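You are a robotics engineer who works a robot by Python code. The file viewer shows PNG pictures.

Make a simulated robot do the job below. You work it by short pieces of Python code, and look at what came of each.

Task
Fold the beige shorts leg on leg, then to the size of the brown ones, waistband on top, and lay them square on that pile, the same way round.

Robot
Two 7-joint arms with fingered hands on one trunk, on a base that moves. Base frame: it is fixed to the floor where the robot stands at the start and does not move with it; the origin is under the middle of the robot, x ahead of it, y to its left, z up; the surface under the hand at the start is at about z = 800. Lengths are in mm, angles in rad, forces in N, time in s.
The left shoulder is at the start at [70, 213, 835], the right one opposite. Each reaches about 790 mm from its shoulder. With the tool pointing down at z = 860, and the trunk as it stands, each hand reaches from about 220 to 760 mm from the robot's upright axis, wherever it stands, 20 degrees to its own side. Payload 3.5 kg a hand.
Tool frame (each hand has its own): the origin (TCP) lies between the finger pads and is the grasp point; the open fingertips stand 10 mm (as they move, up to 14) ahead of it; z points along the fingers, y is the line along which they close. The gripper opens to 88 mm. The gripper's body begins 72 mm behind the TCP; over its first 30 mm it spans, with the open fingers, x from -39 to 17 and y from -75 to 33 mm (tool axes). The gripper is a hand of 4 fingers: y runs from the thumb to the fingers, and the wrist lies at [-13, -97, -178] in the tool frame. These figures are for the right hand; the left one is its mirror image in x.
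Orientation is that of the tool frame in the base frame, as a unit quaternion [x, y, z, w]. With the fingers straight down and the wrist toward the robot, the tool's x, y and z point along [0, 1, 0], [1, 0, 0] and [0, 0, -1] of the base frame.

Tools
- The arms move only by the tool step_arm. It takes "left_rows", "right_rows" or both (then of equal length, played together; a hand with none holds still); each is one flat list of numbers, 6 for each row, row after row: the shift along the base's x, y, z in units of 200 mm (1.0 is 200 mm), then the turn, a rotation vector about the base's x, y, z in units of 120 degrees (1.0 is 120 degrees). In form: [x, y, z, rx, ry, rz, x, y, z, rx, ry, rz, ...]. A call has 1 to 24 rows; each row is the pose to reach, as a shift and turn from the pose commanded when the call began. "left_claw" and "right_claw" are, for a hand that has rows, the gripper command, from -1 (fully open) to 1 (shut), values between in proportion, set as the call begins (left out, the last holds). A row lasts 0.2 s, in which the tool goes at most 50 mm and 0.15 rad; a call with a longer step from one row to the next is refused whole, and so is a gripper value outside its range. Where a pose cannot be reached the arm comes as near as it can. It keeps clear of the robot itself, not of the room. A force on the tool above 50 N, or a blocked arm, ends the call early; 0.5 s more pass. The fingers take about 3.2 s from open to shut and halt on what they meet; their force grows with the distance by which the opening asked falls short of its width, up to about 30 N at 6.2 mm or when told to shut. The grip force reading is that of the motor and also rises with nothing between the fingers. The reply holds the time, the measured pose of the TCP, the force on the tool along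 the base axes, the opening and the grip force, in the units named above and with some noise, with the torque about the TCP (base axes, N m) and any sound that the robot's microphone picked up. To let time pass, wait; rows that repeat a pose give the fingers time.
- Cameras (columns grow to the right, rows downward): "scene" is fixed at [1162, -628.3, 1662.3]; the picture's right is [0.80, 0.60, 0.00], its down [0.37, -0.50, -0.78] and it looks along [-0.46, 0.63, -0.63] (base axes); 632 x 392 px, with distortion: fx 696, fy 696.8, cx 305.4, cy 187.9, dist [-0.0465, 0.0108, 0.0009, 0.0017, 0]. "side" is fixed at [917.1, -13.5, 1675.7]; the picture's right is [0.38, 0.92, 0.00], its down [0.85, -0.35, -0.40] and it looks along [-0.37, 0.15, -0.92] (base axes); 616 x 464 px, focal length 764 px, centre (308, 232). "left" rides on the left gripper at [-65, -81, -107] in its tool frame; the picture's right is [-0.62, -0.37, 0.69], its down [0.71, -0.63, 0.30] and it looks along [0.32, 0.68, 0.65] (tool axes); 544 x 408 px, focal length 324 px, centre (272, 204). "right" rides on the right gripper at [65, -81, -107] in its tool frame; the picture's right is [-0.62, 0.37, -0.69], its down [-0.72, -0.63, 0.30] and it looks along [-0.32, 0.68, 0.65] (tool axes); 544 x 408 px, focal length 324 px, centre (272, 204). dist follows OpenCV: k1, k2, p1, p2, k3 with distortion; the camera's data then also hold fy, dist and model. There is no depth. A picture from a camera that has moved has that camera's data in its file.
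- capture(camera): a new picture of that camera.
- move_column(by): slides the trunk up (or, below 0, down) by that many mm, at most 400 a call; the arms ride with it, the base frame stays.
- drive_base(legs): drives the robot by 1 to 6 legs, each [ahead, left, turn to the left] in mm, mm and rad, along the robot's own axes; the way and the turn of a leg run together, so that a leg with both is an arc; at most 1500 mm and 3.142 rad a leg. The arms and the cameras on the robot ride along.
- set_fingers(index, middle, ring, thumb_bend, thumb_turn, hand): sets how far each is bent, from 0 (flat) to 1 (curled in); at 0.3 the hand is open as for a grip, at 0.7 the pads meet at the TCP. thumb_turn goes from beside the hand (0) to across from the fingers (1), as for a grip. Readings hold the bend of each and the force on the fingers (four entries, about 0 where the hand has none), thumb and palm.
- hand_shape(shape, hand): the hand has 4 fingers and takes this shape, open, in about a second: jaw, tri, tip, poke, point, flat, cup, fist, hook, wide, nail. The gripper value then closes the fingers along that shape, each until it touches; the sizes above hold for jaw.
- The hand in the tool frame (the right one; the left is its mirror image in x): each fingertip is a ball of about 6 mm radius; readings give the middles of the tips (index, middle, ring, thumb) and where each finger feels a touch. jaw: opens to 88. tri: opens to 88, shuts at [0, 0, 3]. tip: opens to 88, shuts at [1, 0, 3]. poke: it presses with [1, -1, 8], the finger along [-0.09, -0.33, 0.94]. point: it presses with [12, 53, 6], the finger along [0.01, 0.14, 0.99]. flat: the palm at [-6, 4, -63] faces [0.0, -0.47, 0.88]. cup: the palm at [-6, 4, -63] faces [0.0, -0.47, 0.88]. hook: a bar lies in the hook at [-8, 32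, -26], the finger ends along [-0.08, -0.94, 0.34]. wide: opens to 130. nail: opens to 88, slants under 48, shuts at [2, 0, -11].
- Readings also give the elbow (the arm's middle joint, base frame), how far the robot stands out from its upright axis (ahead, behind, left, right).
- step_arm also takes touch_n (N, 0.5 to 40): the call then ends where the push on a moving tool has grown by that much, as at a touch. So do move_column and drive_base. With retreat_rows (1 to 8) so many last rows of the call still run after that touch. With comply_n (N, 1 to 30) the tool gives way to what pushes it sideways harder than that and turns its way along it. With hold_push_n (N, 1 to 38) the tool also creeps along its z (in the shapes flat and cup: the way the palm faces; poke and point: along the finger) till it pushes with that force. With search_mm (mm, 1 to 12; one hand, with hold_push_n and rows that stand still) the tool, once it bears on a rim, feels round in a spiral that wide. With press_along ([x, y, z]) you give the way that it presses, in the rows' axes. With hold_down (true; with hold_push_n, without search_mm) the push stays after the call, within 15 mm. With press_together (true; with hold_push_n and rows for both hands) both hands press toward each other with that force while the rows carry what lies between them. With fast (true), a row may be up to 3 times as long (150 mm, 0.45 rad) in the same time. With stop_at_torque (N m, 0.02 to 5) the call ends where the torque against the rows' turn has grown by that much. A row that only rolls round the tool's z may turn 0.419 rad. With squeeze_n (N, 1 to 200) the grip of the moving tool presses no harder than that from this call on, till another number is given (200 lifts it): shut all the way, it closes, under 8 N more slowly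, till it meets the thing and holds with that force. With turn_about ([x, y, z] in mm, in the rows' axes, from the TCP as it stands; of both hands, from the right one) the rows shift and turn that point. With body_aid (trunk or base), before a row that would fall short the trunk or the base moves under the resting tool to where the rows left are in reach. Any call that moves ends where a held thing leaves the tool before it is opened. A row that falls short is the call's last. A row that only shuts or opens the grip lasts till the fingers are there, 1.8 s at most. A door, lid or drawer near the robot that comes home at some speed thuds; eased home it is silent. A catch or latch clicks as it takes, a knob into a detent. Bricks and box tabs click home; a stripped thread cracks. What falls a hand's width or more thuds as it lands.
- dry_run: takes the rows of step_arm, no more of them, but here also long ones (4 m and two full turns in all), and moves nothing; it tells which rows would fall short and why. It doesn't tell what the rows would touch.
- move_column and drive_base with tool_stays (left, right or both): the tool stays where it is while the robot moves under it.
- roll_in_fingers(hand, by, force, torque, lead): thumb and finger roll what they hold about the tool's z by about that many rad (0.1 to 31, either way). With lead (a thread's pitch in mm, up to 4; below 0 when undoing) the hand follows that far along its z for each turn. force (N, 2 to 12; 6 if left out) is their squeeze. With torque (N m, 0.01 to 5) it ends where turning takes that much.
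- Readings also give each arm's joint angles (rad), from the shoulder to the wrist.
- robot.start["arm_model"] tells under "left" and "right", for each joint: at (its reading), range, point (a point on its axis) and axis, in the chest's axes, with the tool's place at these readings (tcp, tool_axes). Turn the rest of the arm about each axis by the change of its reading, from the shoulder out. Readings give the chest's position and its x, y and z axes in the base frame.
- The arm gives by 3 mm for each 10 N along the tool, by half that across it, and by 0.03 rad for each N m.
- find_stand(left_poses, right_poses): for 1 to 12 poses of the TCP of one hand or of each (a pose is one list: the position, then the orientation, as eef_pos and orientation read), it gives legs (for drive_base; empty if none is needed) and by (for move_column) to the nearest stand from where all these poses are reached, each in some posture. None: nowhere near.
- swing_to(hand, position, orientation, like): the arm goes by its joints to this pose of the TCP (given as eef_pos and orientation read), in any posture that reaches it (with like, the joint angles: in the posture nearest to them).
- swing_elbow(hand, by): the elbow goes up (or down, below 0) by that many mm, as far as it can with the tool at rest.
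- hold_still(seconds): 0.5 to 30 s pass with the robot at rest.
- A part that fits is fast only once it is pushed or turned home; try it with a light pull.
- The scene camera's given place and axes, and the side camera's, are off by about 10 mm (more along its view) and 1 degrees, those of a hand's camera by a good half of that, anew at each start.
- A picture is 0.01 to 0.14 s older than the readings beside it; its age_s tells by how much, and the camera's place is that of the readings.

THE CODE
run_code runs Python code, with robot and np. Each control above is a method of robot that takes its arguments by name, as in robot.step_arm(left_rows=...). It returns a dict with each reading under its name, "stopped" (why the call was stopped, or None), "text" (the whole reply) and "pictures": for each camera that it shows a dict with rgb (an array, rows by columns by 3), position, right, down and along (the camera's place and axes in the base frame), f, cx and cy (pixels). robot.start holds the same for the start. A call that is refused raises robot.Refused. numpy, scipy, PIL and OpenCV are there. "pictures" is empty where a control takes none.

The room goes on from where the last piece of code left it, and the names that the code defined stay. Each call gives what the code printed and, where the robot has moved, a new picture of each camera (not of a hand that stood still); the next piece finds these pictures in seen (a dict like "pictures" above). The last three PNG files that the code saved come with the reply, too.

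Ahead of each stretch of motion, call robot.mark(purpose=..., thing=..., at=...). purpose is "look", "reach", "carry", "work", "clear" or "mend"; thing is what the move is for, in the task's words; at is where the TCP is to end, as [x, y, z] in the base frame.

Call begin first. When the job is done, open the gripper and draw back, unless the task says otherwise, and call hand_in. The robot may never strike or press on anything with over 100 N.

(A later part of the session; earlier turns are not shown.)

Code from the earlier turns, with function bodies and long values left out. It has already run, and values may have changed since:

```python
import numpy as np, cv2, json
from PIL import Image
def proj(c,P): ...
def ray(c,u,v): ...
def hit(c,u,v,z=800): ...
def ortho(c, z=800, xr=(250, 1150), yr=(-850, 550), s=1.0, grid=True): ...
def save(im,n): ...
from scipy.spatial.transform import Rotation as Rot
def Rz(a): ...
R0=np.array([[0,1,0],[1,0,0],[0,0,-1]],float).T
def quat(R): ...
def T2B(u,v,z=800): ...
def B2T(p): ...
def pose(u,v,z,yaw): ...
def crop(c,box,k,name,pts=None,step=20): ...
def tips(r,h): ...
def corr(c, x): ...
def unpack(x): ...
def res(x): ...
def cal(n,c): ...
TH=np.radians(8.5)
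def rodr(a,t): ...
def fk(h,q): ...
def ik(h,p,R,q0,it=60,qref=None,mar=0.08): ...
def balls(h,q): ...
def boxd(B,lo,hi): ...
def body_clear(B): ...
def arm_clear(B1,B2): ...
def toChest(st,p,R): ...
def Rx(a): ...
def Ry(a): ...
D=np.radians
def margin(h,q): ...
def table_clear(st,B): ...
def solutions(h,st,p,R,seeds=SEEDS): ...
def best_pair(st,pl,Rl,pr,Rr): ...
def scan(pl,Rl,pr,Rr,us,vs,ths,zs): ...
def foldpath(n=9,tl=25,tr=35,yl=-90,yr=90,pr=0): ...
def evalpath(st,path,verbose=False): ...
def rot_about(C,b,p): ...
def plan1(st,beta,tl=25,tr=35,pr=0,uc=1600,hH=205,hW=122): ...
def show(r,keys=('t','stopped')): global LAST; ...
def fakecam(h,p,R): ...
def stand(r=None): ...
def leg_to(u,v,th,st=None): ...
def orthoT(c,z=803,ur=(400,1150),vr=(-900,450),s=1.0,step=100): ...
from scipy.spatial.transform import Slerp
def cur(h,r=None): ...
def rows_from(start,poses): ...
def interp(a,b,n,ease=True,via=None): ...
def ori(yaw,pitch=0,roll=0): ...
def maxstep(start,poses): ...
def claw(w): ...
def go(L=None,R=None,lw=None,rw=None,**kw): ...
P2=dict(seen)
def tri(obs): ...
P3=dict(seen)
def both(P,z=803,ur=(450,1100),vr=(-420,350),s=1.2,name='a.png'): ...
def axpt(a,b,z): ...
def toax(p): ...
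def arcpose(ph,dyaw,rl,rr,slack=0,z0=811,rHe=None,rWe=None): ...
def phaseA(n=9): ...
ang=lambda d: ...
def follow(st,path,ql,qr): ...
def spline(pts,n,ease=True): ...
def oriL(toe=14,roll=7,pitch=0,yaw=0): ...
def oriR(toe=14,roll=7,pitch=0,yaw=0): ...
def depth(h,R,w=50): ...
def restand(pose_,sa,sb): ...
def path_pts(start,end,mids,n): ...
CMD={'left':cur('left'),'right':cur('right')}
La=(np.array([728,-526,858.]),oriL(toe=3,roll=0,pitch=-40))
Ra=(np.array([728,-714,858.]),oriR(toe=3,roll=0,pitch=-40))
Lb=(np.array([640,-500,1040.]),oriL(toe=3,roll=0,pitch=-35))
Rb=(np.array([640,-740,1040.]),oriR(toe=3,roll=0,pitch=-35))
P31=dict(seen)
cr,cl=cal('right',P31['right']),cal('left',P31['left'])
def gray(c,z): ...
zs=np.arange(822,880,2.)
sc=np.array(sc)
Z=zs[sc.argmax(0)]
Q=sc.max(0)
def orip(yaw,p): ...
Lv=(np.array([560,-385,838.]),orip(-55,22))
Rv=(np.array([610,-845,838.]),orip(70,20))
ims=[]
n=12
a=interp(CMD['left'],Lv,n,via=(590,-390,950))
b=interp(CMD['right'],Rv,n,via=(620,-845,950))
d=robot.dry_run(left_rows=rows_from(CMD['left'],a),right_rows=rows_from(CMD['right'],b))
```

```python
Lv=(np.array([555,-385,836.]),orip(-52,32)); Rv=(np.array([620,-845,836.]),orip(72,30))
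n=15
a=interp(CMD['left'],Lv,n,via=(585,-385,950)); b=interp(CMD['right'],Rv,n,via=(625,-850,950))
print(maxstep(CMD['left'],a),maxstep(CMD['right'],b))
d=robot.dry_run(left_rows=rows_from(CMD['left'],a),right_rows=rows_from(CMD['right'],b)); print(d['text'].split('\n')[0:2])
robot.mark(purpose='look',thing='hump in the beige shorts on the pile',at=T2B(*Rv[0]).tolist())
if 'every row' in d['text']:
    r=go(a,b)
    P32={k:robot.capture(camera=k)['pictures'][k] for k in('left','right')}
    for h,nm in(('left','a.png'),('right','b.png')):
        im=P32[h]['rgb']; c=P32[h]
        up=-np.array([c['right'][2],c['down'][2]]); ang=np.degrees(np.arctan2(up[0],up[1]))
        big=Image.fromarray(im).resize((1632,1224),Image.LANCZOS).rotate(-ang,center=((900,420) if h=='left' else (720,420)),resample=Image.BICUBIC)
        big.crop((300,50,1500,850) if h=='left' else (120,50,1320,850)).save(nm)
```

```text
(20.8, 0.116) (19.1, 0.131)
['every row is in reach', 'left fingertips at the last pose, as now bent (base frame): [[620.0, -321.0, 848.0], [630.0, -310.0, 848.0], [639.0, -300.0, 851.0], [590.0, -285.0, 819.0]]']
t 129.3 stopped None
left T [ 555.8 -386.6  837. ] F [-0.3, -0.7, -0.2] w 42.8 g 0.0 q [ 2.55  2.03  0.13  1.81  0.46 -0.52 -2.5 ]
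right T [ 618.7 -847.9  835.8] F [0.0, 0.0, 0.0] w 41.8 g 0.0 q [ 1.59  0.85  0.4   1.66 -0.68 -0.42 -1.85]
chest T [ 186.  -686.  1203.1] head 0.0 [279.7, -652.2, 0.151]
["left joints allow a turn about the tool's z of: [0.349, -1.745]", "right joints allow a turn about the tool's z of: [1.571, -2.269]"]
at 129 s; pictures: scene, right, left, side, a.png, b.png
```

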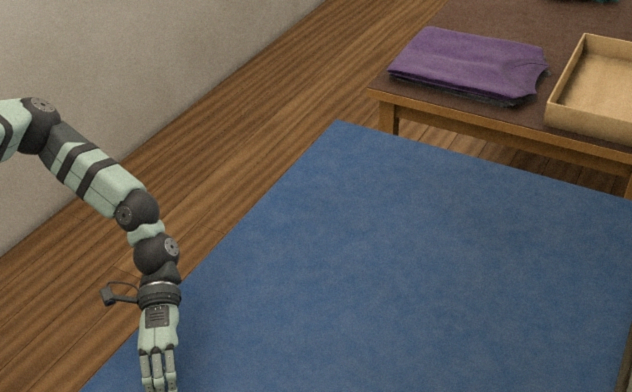

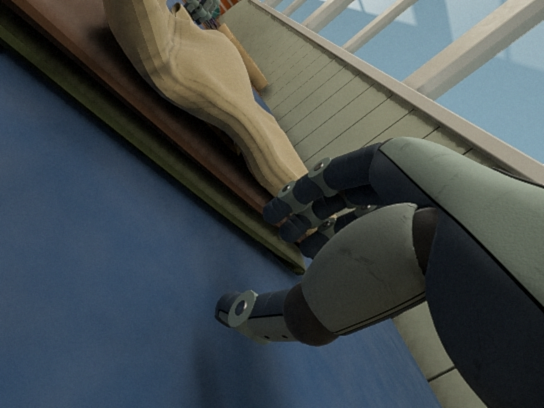

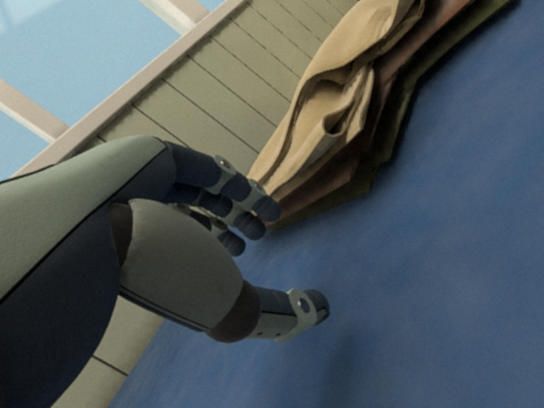

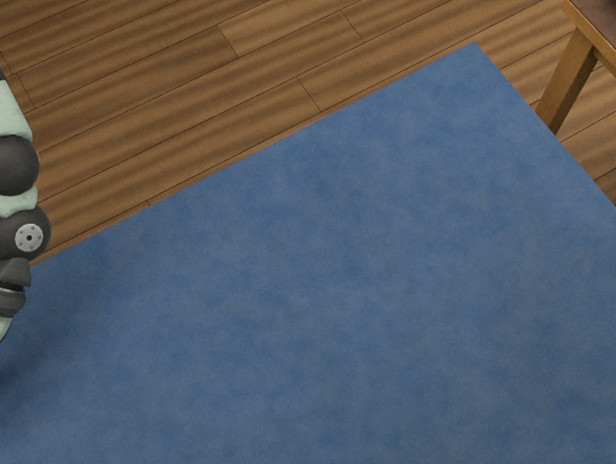

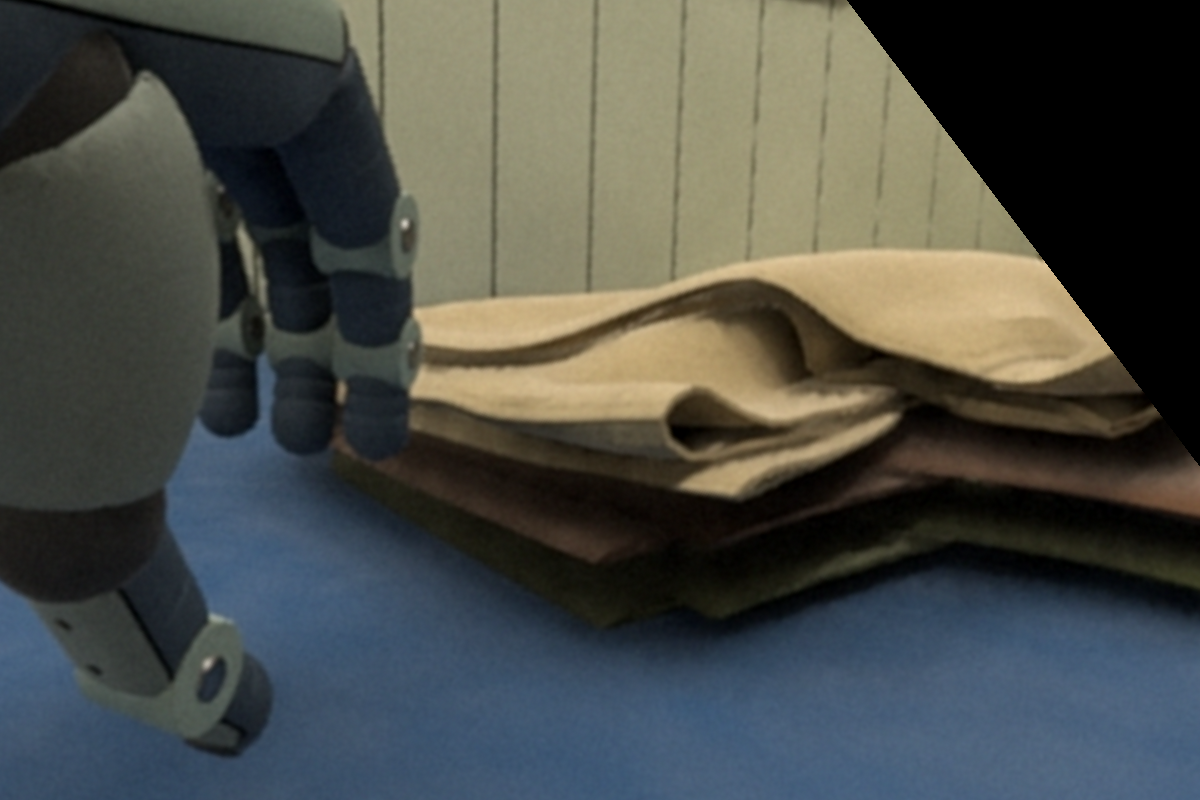

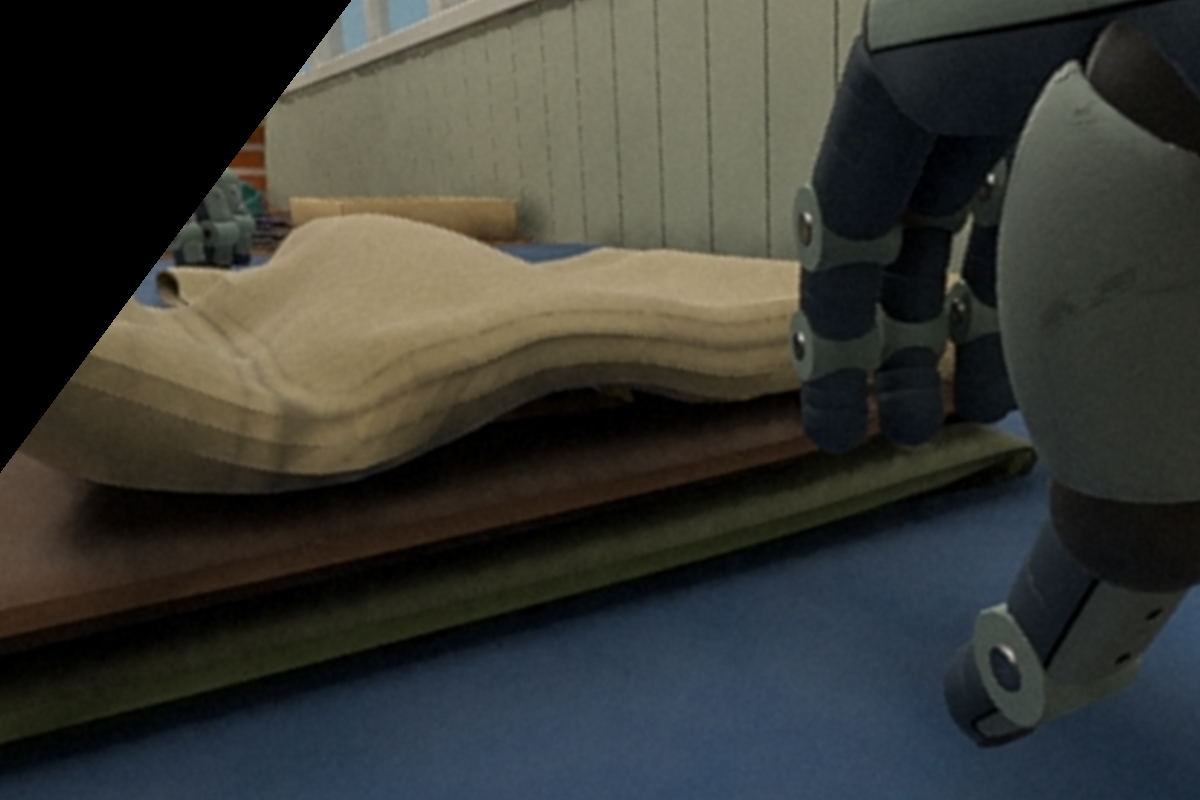

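```python
def avg(h,n=4):
    L=[robot.capture(camera=h)['pictures'][h] for i in range(n)]; c=dict(L[0]); c['rgb']=np.mean([x['rgb'].astype(np.float32) for x in L],0); return c
def wall(c,v0,ur,zr,s):
    U,Zz=np.meshgrid(np.arange(ur[0],ur[1],1/s),np.arange(zr[1],zr[0],-1/s))
    P=np.stack([U,np.full_like(U,v0),Zz],-1)@Rz(TH).T
    uv=np.nan_to_num(proj(c,P),nan=-1e3).astype(np.float32)
    im=cv2.remap(np.ascontiguousarray(c['rgb']).astype(np.float32),uv[...,0],uv[...,1],cv2.INTER_CUBIC)
    im=(255*np.clip(im/200,0,1)**0.5).astype(np.uint8)
    for u in range(int(np.ceil(ur[0]/20))*20,ur[1],20): q=int((u-ur[0])*s); cv2.line(im,(q,0),(q,10),(255,0,0),1); cv2.putText(im,str(u),(q-14,24),0,0.45,(255,0,0),1)
    for z in range(int(np.ceil(zr[0]/10))*10,zr[1],10): q=int((zr[1]-z)*s); cv2.line(im,(0,q),(10,q),(255,0,0),1); cv2.putText(im,str(z),(12,q+4),0,0.45,(255,0,0),1)
    return im
cR=cal('right',avg('right')); cL=cal('left',avg('left'))
save(wall(cR,-745,(500,760),(795,885),6),'a.png'); save(wall(cL,-560,(500,760),(795,895),6),'b.png')
```

```text
at 129 s; pictures: a.png, b.png
```

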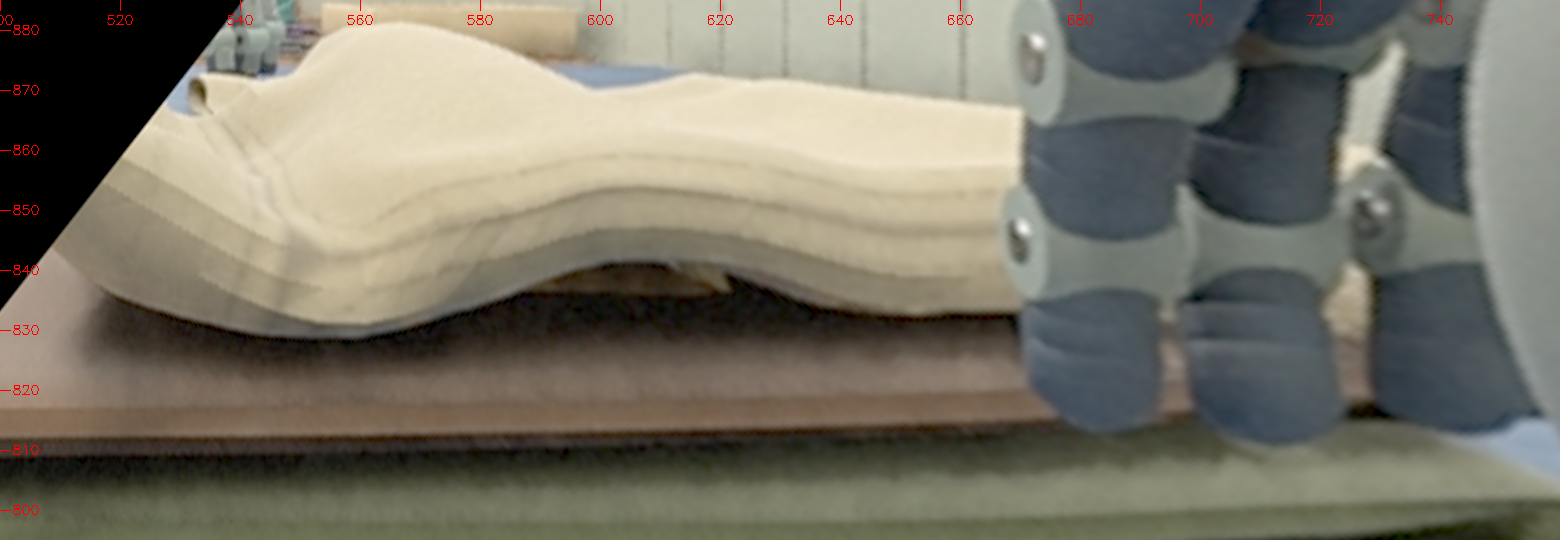

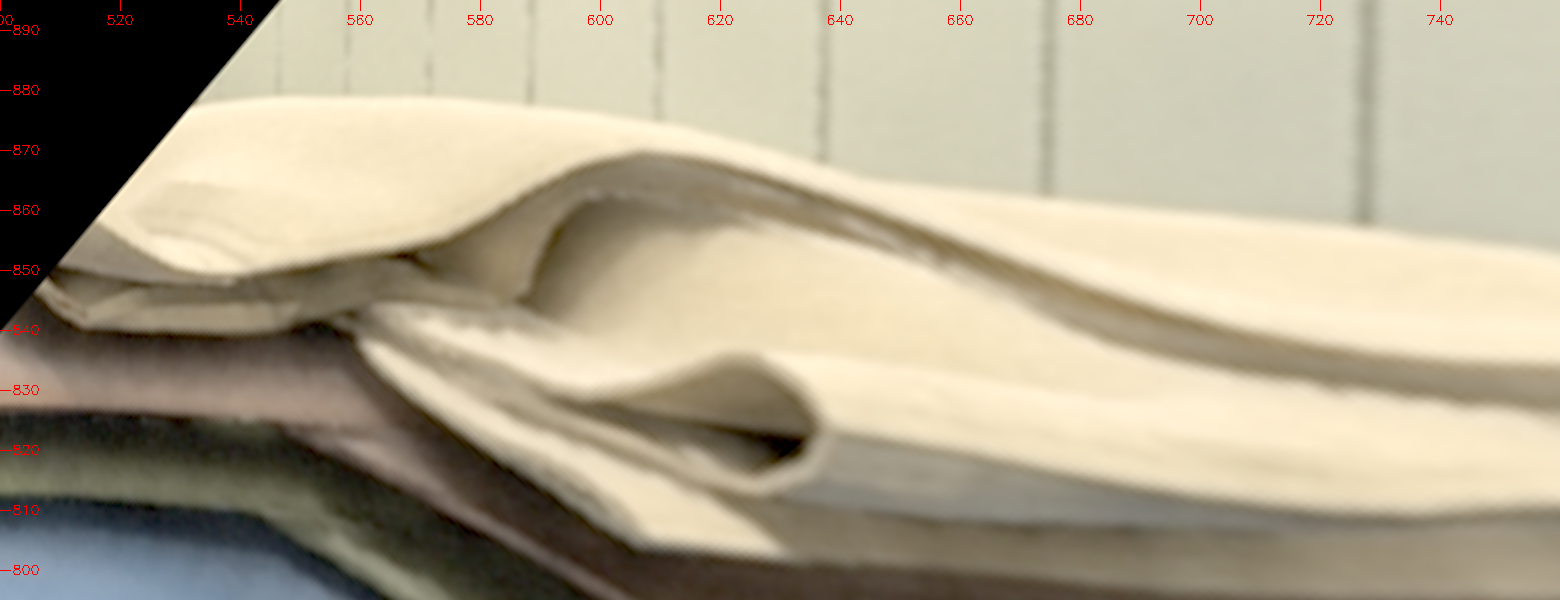

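```python
stN=stand(); stB=(115,-640,0.0,stN[3])
Lh=(np.array([515,-607,900.]),oriL(pitch=18)); Rh=(np.array([515,-737,900.]),oriR(pitch=18))
print(depth('left',Lh[1])+[526,-607,845],depth('right',Rh[1])+[526,-737,845])
Lh0,Rh0=restand(Lh,stB,stN),restand(Rh,stB,stN); Lh0=(Lh0[0]+[0,0,20],Lh0[1]); Rh0=(Rh0[0]+[0,0,20],Rh0[1]); print(Lh0[0],Rh0[0])
n=13
a=path_pts(CMD['left'],Lh0,[(558,-400,890),(570,-480,925)],n); b=path_pts(CMD['right'],Rh0,[(615,-845,885),(600,-815,918)],n)
print(maxstep(CMD['left'],a),maxstep(CMD['right'],b))
ql,qr=follow(stN,list(zip(a,b))[::2],np.array(LAST['left_joint angles']),np.array(LAST['right_joint angles']))
print()
follow(stB,[((np.array([u,-607,z]),oriL(pitch=p)),(np.array([u,-737,z]),oriR(pitch=p))) for u,z,p in[(526,845,18),(560,930,5),(620,1000,-10),(466,850,10)]],ql,qr)
d=robot.dry_run(left_rows=rows_from(CMD['left'],a),right_rows=rows_from(CMD['right'],b)); print(d['text'].split('\n')[0:2])
```

```text
[[ 554.  -619.5  852.3]
 [ 557.6 -605.8  852.3]
 [ 560.5 -592.3  854.3]
 [ 498.5 -599.9  832.4]] [[ 554.  -724.5  852.3]
 [ 557.6 -738.2  852.3]
 [ 560.5 -751.7  854.3]
 [ 498.5 -744.1  832.4]]
[ 584.01799818 -652.75408602  920.        ] [ 584.10901607 -782.75405416  920.        ]
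(31.6, 0.063) (14.0, 0.094)
0 0 [166. 208.  66.  58. 429.] [ 2.51  2.06  0.24  1.87  0.52 -0.47 -2.46] [ 1.62  0.87  0.39  1.71 -0.66 -0.37 -1.84]
0 0 [159. 207. 108.  81. 414.] [ 2.46  2.16  0.43  2.06  0.64 -0.27 -2.34] [ 1.72  0.93  0.35  1.87 -0.6  -0.2  -1.83]
0 0 [158. 193. 140. 107. 365.] [ 2.54  2.2   0.38  2.28  0.63  0.05 -2.16] [ 1.82  0.99  0.33  2.05 -0.54  0.03 -1.81]
0 0 [118. 156. 151. 134. 293.] [ 2.76  2.14  0.02  2.43  0.48  0.45 -2.04] [ 1.88  1.01  0.34  2.23 -0.49  0.33 -1.77]
52 0 [ 99. 130. 128. 151. 212.] [ 2.89  2.49 -0.14  2.43  0.66  0.87 -2.09] [ 1.84  0.95  0.41  2.37 -0.52  0.68 -1.73]
115 2 [ 66. 100. 103. 156. 148.] [ 2.89  2.49 -0.58  2.43 -0.07  1.17 -2.69] [ 1.73  0.83  0.51  2.43 -0.63  1.   -1.73]
224 10 [ 46.  84.  83. 155. 145.] [ 2.89  2.49 -0.56  2.43  0.68  1.46 -1.92] [ 1.64  0.64  0.49  2.43 -1.    1.24 -1.9 ]

257 0 [ 50. 111. 133.  90. 171.] [ 2.89  2.49 -0.56  2.43  1.31  1.44 -1.37] [ 1.46  0.52  0.44  2.21 -1.11  1.14 -1.88]
294 0 [ 70. 156. 115. 196. 184.] [ 2.89  2.49 -0.61  2.43 -0.28  1.82 -2.92] [ 1.83  0.69  1.02  2.26  0.74  0.75 -0.47]
375 0 [ 83. 178. 120. 280. 256.] [ 2.89  2.49 -0.51  2.43 -0.33  1.93 -2.92] [ 2.02  0.6   1.11  1.88  0.89  0.08 -0.47]
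200 1 [ 46.  65. 132. 116. 132.] [ 2.89  2.49 -0.6   2.43  1.13  1.47 -1.47] [ 1.9  -0.15  0.24  2.41  0.17  1.34  0.06]
['left hand would fall short: row 12, 13 (row 12: joint 5 at its end (1 is at the shoulder); short by 15.0 mm and 0.035 rad; another posture of the arm reaches the last pose; with body_aid the robot looks for a place from which the rows are in reach)', 'left fingertips at the last pose, as now bent (base frame): [[700.0, -568.0, 927.0], [702.0, -555.0, 926.0], [703.0, -541.0, 928.0], [649.0, -558.0, 908.0]]']
at 129 s; pictures: scene, side
```

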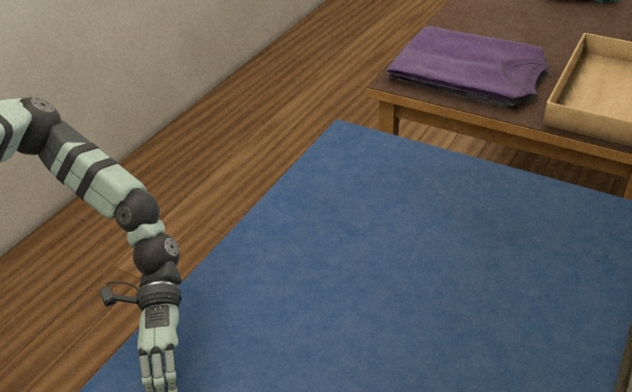

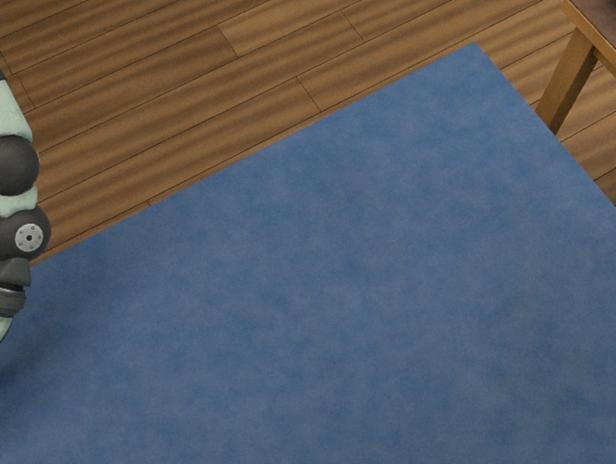

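```python
stB=(85,-640,0.0,stN[3])
ql,qr=np.array(LAST['left_joint angles']),np.array(LAST['right_joint angles'])
for s in (0.33,0.66,1):
    st_=tuple(np.array(stN)*(1-s)+np.array(stB)*s); ql,qr=follow(st_,[(CMD['left'],CMD['right'])],ql,qr)
Lh=(np.array([520,-607,900.]),oriL(pitch=14)); Rh=(np.array([520,-737,900.]),oriR(pitch=14))
a=path_pts(CMD['left'],Lh,[(575,-400,890),(580,-500,915)],n); b=path_pts(CMD['right'],Rh,[(610,-845,885),(570,-790,912)],n)
print()
ql,qr=follow(stB,list(zip(a,b))[::2],ql,qr)
print()
follow(stB,[((np.array([u,-607,z]),oriL(pitch=p)),(np.array([u,-737,z]),oriR(pitch=p))) for u,z,p in[(526,845,16),(560,930,5),(620,1000,-10),(540,900,0),(466,850,10)]],ql,qr)
```

```text
0 0 [174. 207.  45.  49. 430.] [ 2.81  2.01 -0.11  1.74  0.45 -0.49 -2.46] [ 1.53  0.82  0.48  1.48 -0.69 -0.53 -1.75]
53 0 [166. 207.  31.  49. 439.] [ 2.89  2.18 -0.06  1.68  0.7  -0.39 -2.55] [ 1.45  0.79  0.57  1.29 -0.7  -0.63 -1.65]
123 0 [161. 200.   9.  49. 458.] [ 2.89  2.27 -0.06  1.64  0.82 -0.3  -2.57] [ 1.35  0.74  0.7   1.05 -0.72 -0.77 -1.55]

122 0 [162. 205.  22.  63. 453.] [ 2.89  2.25 -0.05  1.7   0.8  -0.25 -2.49] [ 1.44  0.78  0.63  1.17 -0.69 -0.67 -1.55]
128 0 [164. 208.  52.  97. 437.] [ 2.89  2.23 -0.02  1.85  0.78 -0.08 -2.3 ] [ 1.65  0.84  0.5   1.44 -0.59 -0.46 -1.56]
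144 0 [157. 207.  70. 123. 395.] [ 2.89  2.33  0.01  2.02  0.86  0.21 -2.15] [ 1.83  0.9   0.42  1.71 -0.47 -0.2  -1.56]
193 0 [145. 206.  84. 145. 323.] [ 2.89  2.49 -0.04  2.21  1.02  0.59 -1.95] [ 1.92  0.9   0.42  1.98 -0.35  0.18 -1.51]
249 0 [ 97. 186. 113. 152. 264.] [ 2.89  2.49 -0.17  2.37  1.23  0.89 -1.62] [ 1.92  0.84  0.47  2.16 -0.28  0.54 -1.39]
278 0 [ 66. 149. 136. 155. 223.] [ 2.89  2.49 -0.32  2.43  1.39  1.14 -1.33] [ 1.88  0.73  0.54  2.27 -0.17  0.86 -1.18]
208 0 [ 62. 123. 120. 152. 149.] [ 2.89  2.49 -0.62  2.4   0.08  1.39 -2.56] [ 1.84  0.6   0.66  2.31  0.16  1.06 -0.79]

193 0 [102. 139.  79.  94. 146.] [ 2.89  2.49 -0.79  2.23 -0.42  1.11 -2.92] [ 1.67  0.49  0.45  2.15 -0.46  1.09 -1.2 ]
329 0 [ 73. 186. 132. 196. 199.] [ 2.89  2.49 -0.58  2.43 -0.27  1.91 -2.92] [ 1.93  0.63  0.88  2.16  0.59  0.66 -0.51]
399 0 [ 89. 167. 129. 280. 274.] [ 2.89  2.49 -0.48  2.41 -0.31  1.93 -2.92] [ 2.07  0.52  0.98  1.75  0.77 -0.01 -0.5 ]
309 0 [ 71. 180. 133. 172. 192.] [ 2.89  2.49 -0.61  2.43 -0.31  1.92 -2.92] [ 1.87  0.61  0.86  2.14  0.58  0.63 -0.5 ]
160 0 [ 67.  92. 117. 116. 111.] [ 2.89  2.49 -0.92  2.35 -0.56  1.23 -2.91] [ 1.74  0.43  0.36  2.33 -0.45  1.18 -1.1 ]
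at 129 s; pictures: none, as the robot has not moved
```

```python
Lh=(np.array([520,-607,915.]),oriL(pitch=14)); Rh=(np.array([520,-737,915.]),oriR(pitch=14))
Lh0,Rh0=restand(Lh,stB,stN),restand(Rh,stB,stN)
later=[(526,845,16),(560,930,5),(620,1000,-10),(540,900,0),(466,850,10)]
lL=[restand((np.array([u,-607,z]),oriL(pitch=p)),stB,stN) for u,z,p in later]; lR=[restand((np.array([u,-737,z]),oriR(pitch=p)),stB,stN) for u,z,p in later]
def path_or(keys,n):
    P,t=spline([k[0] for k in keys],n); pts=np.array([k[0] for k in keys],float); s=np.r_[0,np.cumsum(np.linalg.norm(np.diff(pts,axis=0),axis=1))]; s/=s[-1]
    sl=Slerp(s,Rot.from_matrix([k[1] for k in keys])); return [(P[i],sl(min(1,t[i])).as_matrix()) for i in range(n)]
cands={'direct':[CMD['left'],(np.array([590,-410,900.]),orip(-45,22)),Lh0],
 'up':[CMD['left'],(np.array([590,-400,920.]),orip(-35,5)),(np.array([650,-520,960.]),orip(-18,-5)),Lh0],
 'far':[CMD['left'],(np.array([640,-400,900.]),orip(-40,18)),(np.array([680,-540,925.]),orip(-22,12)),Lh0]}
b=path_or([CMD['right'],(np.array([630,-845,890.]),orip(55,25)),Rh0],16)
for k,keys in cands.items():
    a=path_or(keys,16); print(k,maxstep(CMD['left'],a))
    d=robot.dry_run(left_rows=rows_from(CMD['left'],a+lL),right_rows=rows_from(CMD['right'],b+lR)); print([l[:170] for l in d['text'].split('\n') if 'fingertips' not in l])
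    q=np.array(LAST['left_joint angles'])
    for p,R in a: q,e,_=ik('left',*toChest(stN,p,R),q,it=14)
    print(q.round(2),round(e))
```

```text
direct (26.0, 0.055)
['every row is in reach']
[ 1.82  0.28  0.93  2.24  0.9   1.05 -0.01] 0
up (33.9, 0.141)
['every row is in reach']
[ 1.81  0.28  0.94  2.24  0.91  1.05 -0.02] 0
far (35.4, 0.078)
['left hand would fall short: row 5, 6, 7, 8, 9, 10, 11, 12, 13, 14, 15, 16, 17, 18, 19, 20, 21 (row 5: joint 1 at its end (1 is at the shoulder); short by 11.0 mm and 0.03']
[ 2.89  2.49 -0.45  2.41 -0.11  1.49  2.79] 235
at 129 s; pictures: scene, side
```

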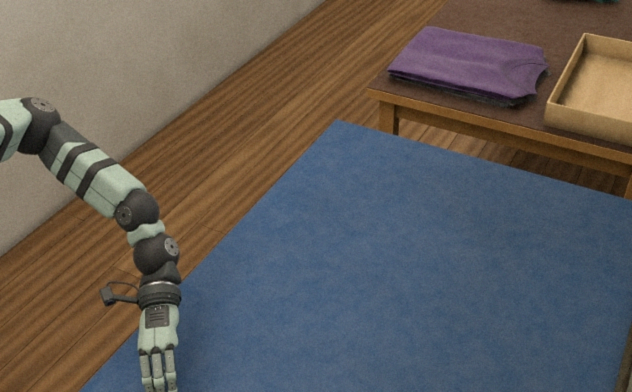

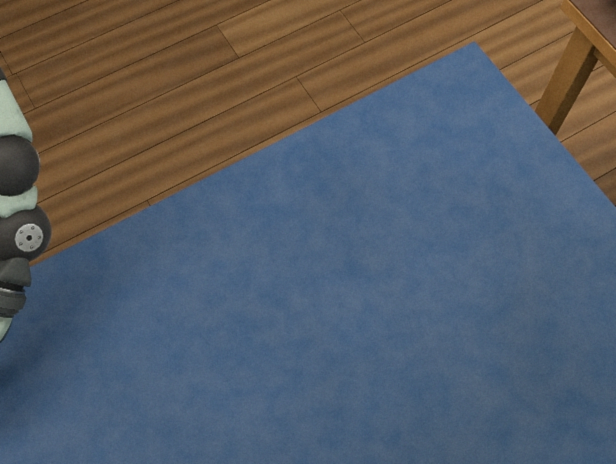

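```python
robot.mark(purpose='mend',thing='hems of the beige shorts, tucked under on the pile',at=T2B(526,-737,845).tolist())
a=path_or(cands['direct'],14); b=path_or([CMD['right'],(np.array([630,-845,890.]),orip(55,25)),Rh0],14)
print(maxstep(CMD['left'],a),maxstep(CMD['right'],b))
r=go(a,b,lw=50,rw=50)
if not r['stopped']:
    lg=leg_to(stB[0],stB[1],0.0); lg[2]=0.0; print(lg)
    r=robot.drive_base(legs=[lg]); show(r)
    CMD={'left':cur('left'),'right':cur('right')}
    P33={k:robot.capture(camera=k)['pictures'][k] for k in('left','right')}
    cr,cl=cal('right',P33['right']),cal('left',P33['left'])
    a=orthoT(cl,z=850,ur=(440,680),vr=(-800,-500),s=2.8); b=orthoT(cr,z=850,ur=(440,680),vr=(-800,-500),s=2.8)
    save(np.hstack([a,b]),'a.png')
```

```text
(29.6, 0.063) (11.1, 0.113)
t 133.6 stopped None
left T [ 619.1 -653.5  914.6] F [-0.1, -0.2, -0.5] w 49.0 g 0.0 q [1.82 0.27 0.94 2.26 0.96 1.06 0.04]
right T [ 620.6 -782.8  914.5] F [0.1, -0.2, -0.1] w 49.7 g 0.1 q [ 1.95  0.54  0.65  2.35  0.3   1.05 -0.58]
chest T [ 187.2 -687.1 1202.7] head 0.0 [279.7, -652.2, 0.151]
["left joints allow a turn about the tool's z of: [0.0, 0.0]", "right joints allow a turn about the tool's z of: [0.0, 0.0]"]
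[-100.17739483403307, 47.15147233223187, 0.0]
t 135.4 stopped None
left T [ 517.5 -607.2  914.7] F [0.0, -0.1, -0.1] w 49.0 g 0.0 q [1.82 0.27 0.94 2.26 0.96 1.06 0.04]
right T [ 519.3 -735.6  914.1] F [0.1, -0.2, -0.1] w 49.7 g 0.0 q [ 1.94  0.54  0.64  2.35  0.29  1.05 -0.59]
chest T [  85.7 -640.5 1202.7] head 0.0 [175.4, -622.1, 0.154]
at 135 s; pictures: scene, right, left, side, a.png
```

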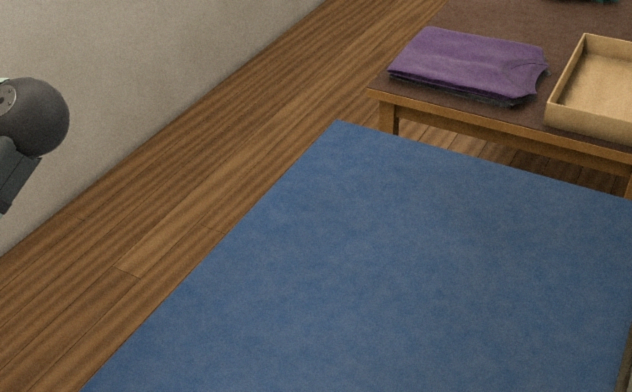

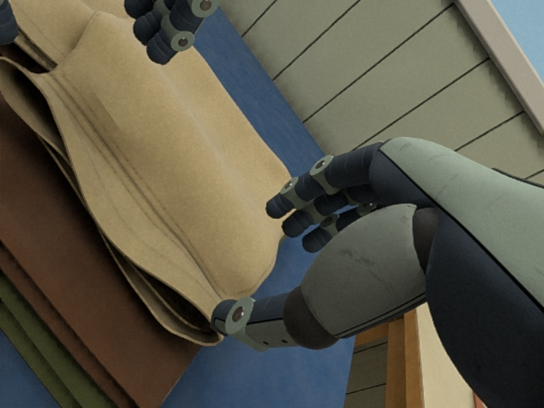

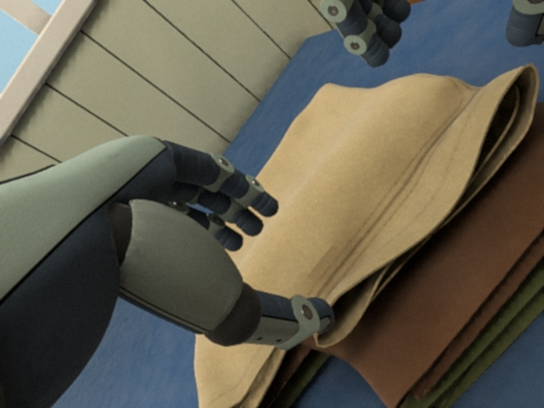

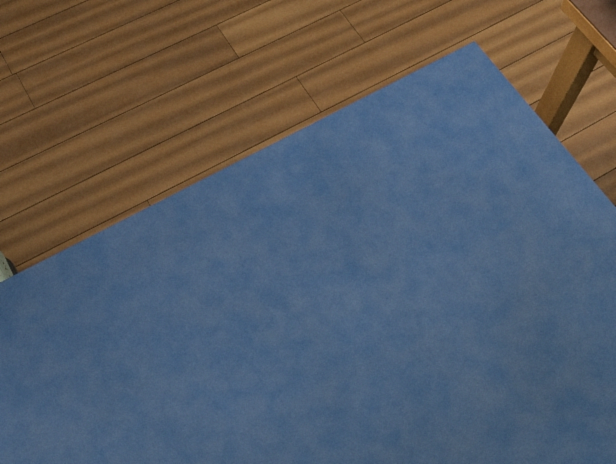

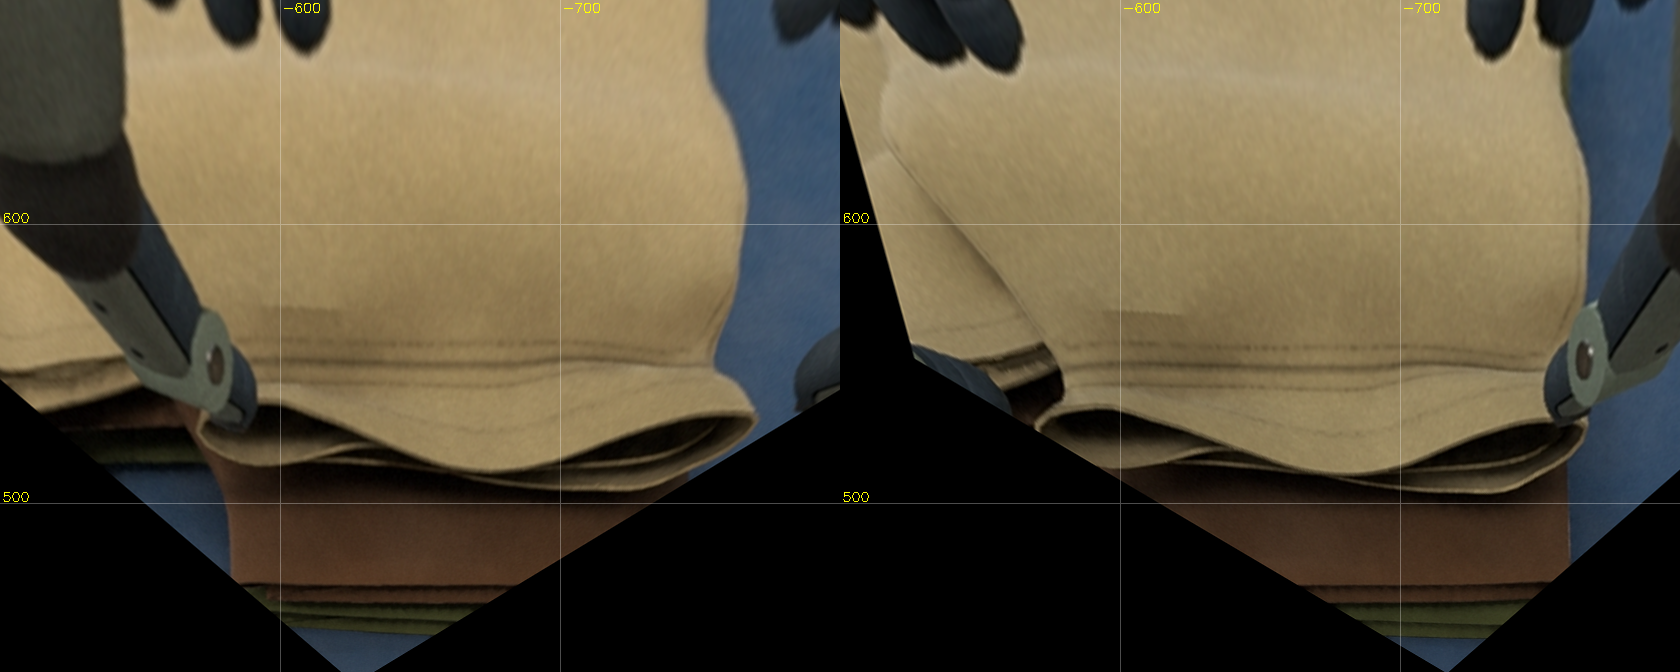

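```python
Lg=(np.array([523,-607,845.]),oriL(pitch=17)); Rg=(np.array([523,-735,845.]),oriR(pitch=17))
r=go(interp(CMD['left'],Lg,5,via=(518,-607,870)),interp(CMD['right'],Rg,5,via=(518,-735,870)))
if not r['stopped'] and max(r['left_force'][2],r['right_force'][2])<8:
    Lg=(np.array([539,-607,847.]),oriL(pitch=17)); Rg=(np.array([539,-735,847.]),oriR(pitch=17))
    r=go(interp(CMD['left'],Lg,6)+[Lg],interp(CMD['right'],Rg,6)+[Rg],lw=0,rw=0)
    print(r['left_fingertips'],r['right_fingertips'])
```

```text
t 136.9 stopped None
left T [ 521.3 -606.9  848.4] F [-1.8, -0.1, 6.8] w 48.2 g 0.1 q [ 1.76  0.11  0.6   2.11  0.39  1.21 -0.23]
right T [ 521.8 -734.8  848.3] F [-0.4, -1.5, 7.0] w 48.2 g 0.1 q [ 1.73  0.36  0.31  2.17 -0.61  1.14 -1.18]
chest T [  83.3 -640.4 1203.3] head 0.0 [175.4, -622.1, 0.154]
["left joints allow a turn about the tool's z of: [0.0, 0.0]", "right joints allow a turn about the tool's z of: [1.396, -2.618]"]
t 138.8 stopped None
left T [ 540.  -607.7  845.2] F [0.1, -1.1, 2.1] w 14.4 g 0.1 q [ 1.78  0.08  0.56  2.05  0.34  1.15 -0.24]
right T [ 540.1 -734.7  844.7] F [0.1, 0.2, 2.7] w 4.7 g 0.1 q [ 1.72  0.41  0.4   2.12 -0.43  1.09 -1.08]
chest T [  85.2 -640.6 1202.9] head 0.0 [175.5, -622.1, 0.154]
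["left joints allow a turn about the tool's z of: [0.0, 0.0]", "right joints allow a turn about the tool's z of: [0.175, -2.793]"]
[[-4.3, 10.8, 2.8], [8.7, 9.0, 3.2], [22.8, 5.6, 1.4], [-1.4, -14.8, 2.6]] [[5.1, 7.5, 5.2], [-9.2, 8.4, 4.3], [-23.3, 6.8, 0.9], [0.0, -13.4, 3.1]]
at 139 s; pictures: scene, right, left, side
```

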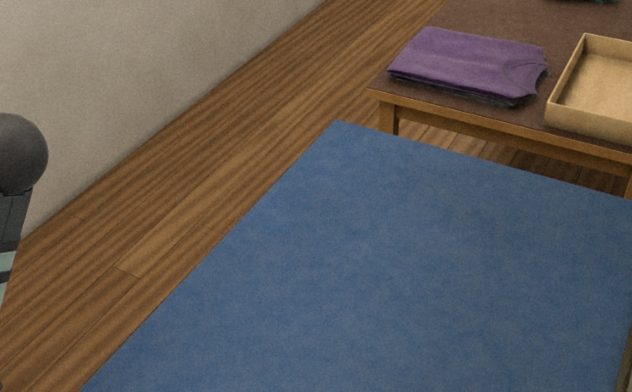

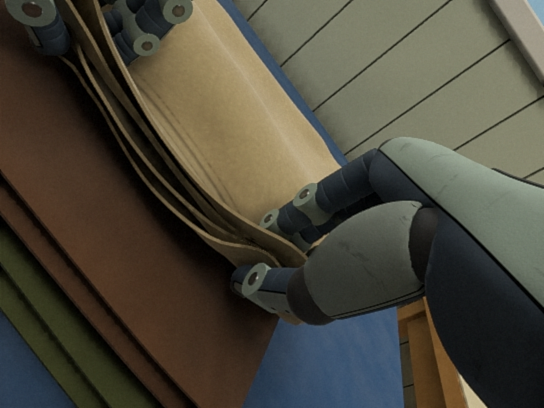

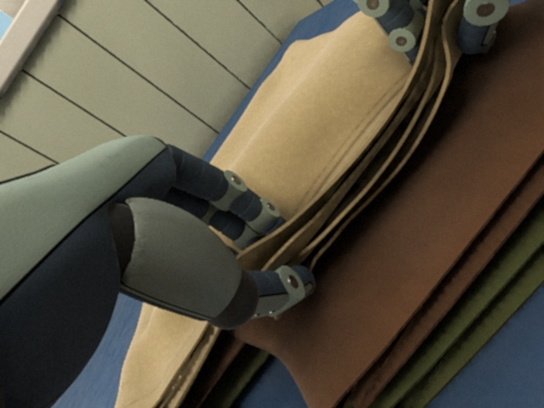

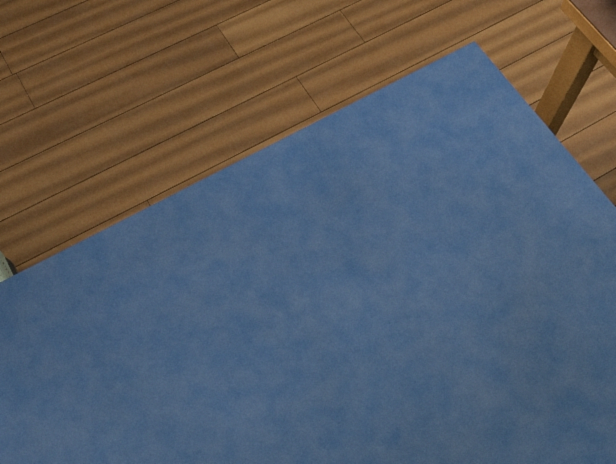

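```python
rl=robot.capture(camera='left'); rr=robot.capture(camera='right')
print({k:v for k,v in rr.items() if 'width' in k or 'grasp' in k or 'tips' in k or k=='t' or k.endswith('_force')})
a=crop(rl['pictures']['left'],(200,170,400,350),4,None); b=crop(rr['pictures']['right'],(150,170,350,350),4,None); save(np.hstack([a,b]),'a.png')
```

```text
{}
at 140 s; pictures: a.png
```

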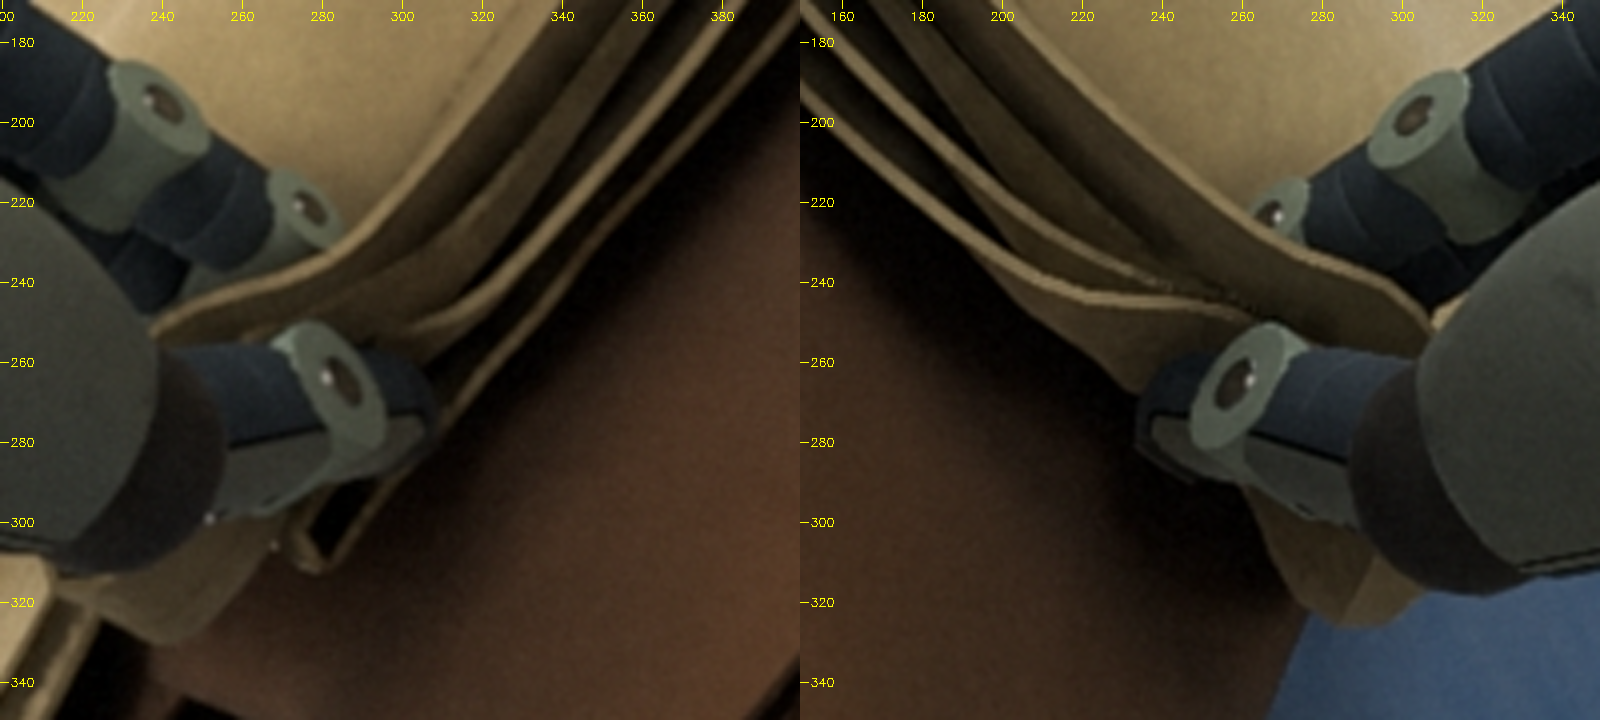

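```python
CMD={'left':cur('left'),'right':cur('right')}
La=(np.array([675,-607,1010.]),oriL(pitch=-12)); Ra=(np.array([675,-735,1010.]),oriR(pitch=-12))
a=interp(CMD['left'],La,11,via=(575,-607,945)); b=interp(CMD['right'],Ra,11,via=(575,-735,945))
d=robot.dry_run(left_rows=rows_from(CMD['left'],a),right_rows=rows_from(CMD['right'],b)); print(d['text'].split('\n')[0:1])
if 'every row' in d['text']:
    r=go(a,b); print(r['left_fingertips'],r['right_fingertips'])
    P34={k:robot.capture(camera=k)['pictures'][k] for k in('left','right')}
    cr,cl=cal('right',P34['right']),cal('left',P34['left'])
    a=orthoT(cl,z=835,ur=(460,800),vr=(-830,-400),s=2); b=orthoT(cr,z=835,ur=(460,800),vr=(-830,-400),s=2)
    save(np.hstack([a,b]),'a.png')
```

```text
['every row is in reach']
t 142.8 stopped None
left T [ 674.9 -607.  1009.2] F [-0.2, -1.3, -0.3] w 0.0 g 29.8 q [ 2.1   0.16  0.79  1.4   0.58 -0.28 -0.35]
right T [ 675.2 -735.2 1009.5] F [-0.4, 1.2, -0.8] w 0.0 g 30.0 q [ 2.09  0.35  0.84  1.45  0.65 -0.25 -0.52]
chest T [  86.8 -640.4 1202.7] head 0.0 [175.4, -622.1, 0.154]
["left joints allow a turn about the tool's z of: [1.396, -0.873]", "right joints allow a turn about the tool's z of: [1.047, -1.396]"]
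[[-5.5, 2.8, 4.5], [9.0, 2.0, 4.0], [22.6, -0.3, 0.2], [-0.4, -10.0, 2.0]] [[5.9, 2.8, 3.9], [-8.5, 2.6, 4.0], [-23.7, -1.0, 0.4], [0.7, -9.2, 1.8]]
at 143 s; pictures: scene, right, left, side, a.png
```

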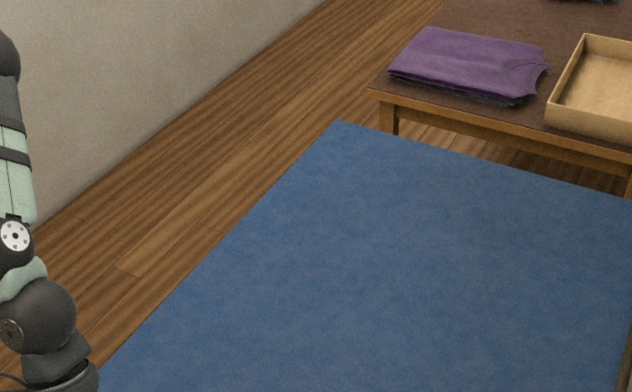

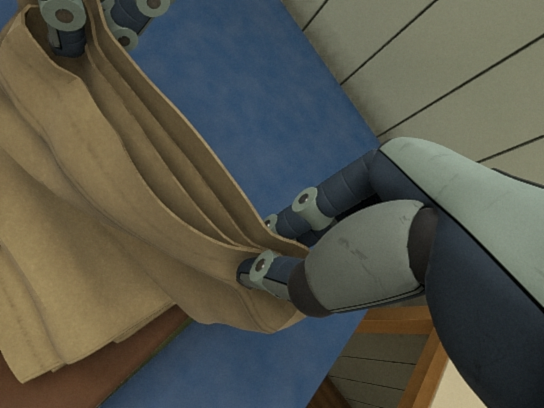

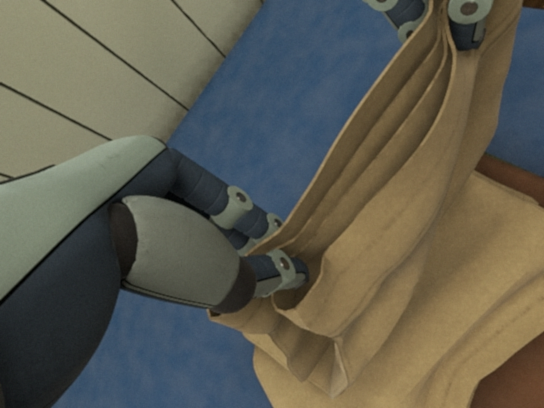

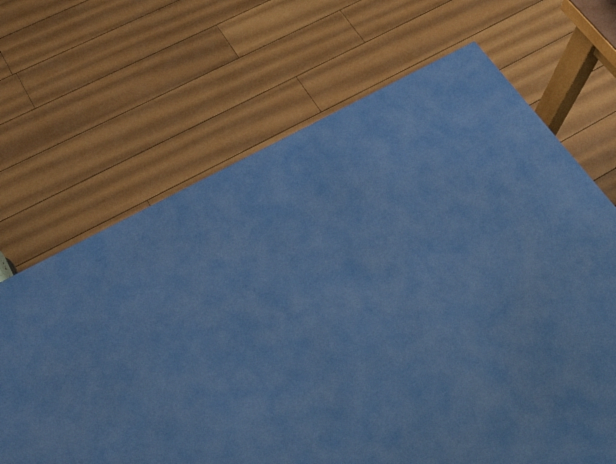

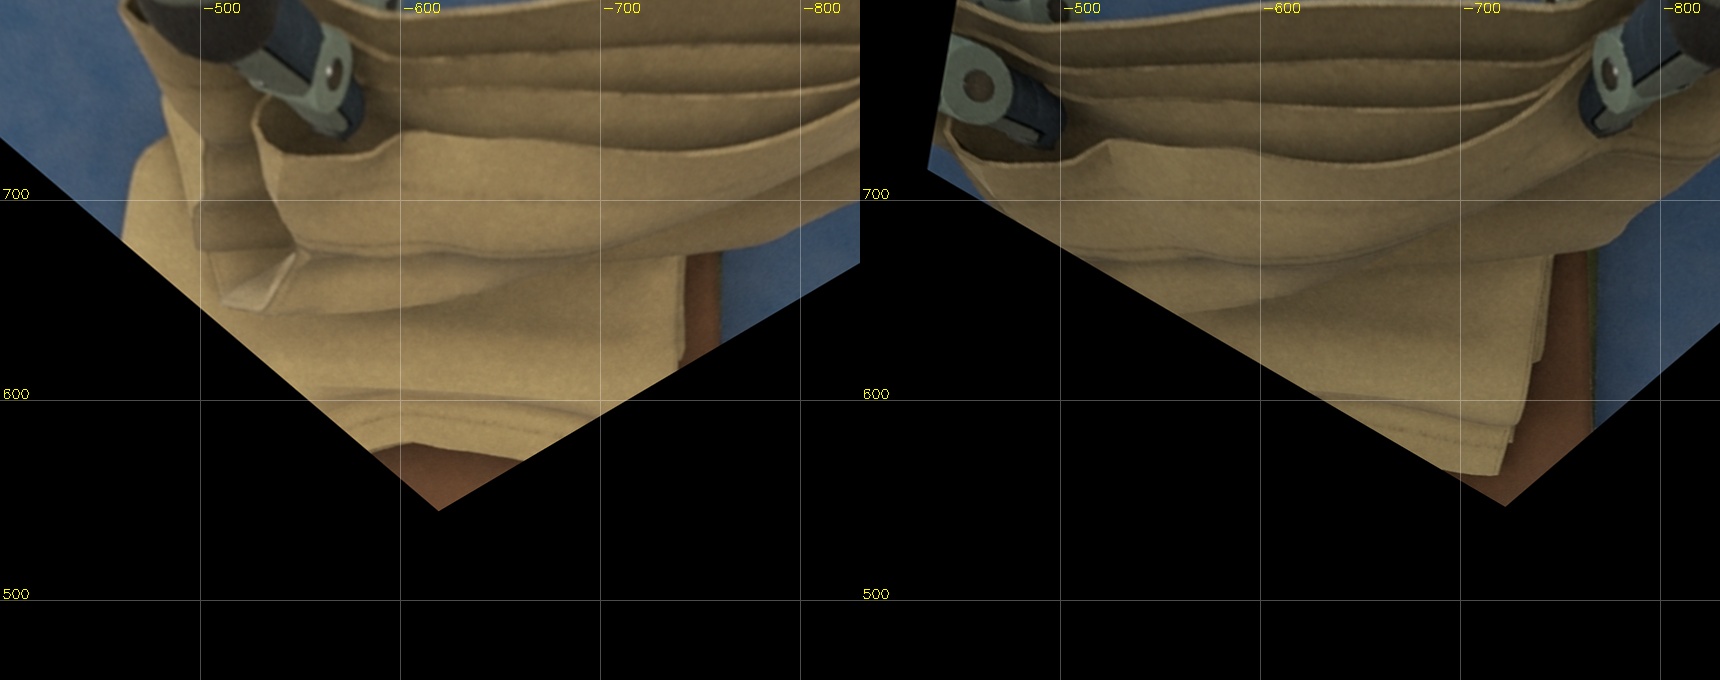

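```python
aL=avg('left',6); aR=avg('right',6)
def enh(c,k=2,g=0.6):
    im=c['rgb'].astype(np.float32)
    im=(255*np.clip(im/np.percentile(im,99.5),0,1)**g).astype(np.uint8)
    return im
crop(enh(aL),(0,0,544,408),2,'aL.png',step=40)
crop(enh(aR),(0,0,544,408),2,'aR.png',step=40)
s=robot.capture(camera='scene')['pictures']['scene']; save(s['rgb'],'s.png')
```

```text
at 143 s; pictures: aL.png, aR.png, s.png
```

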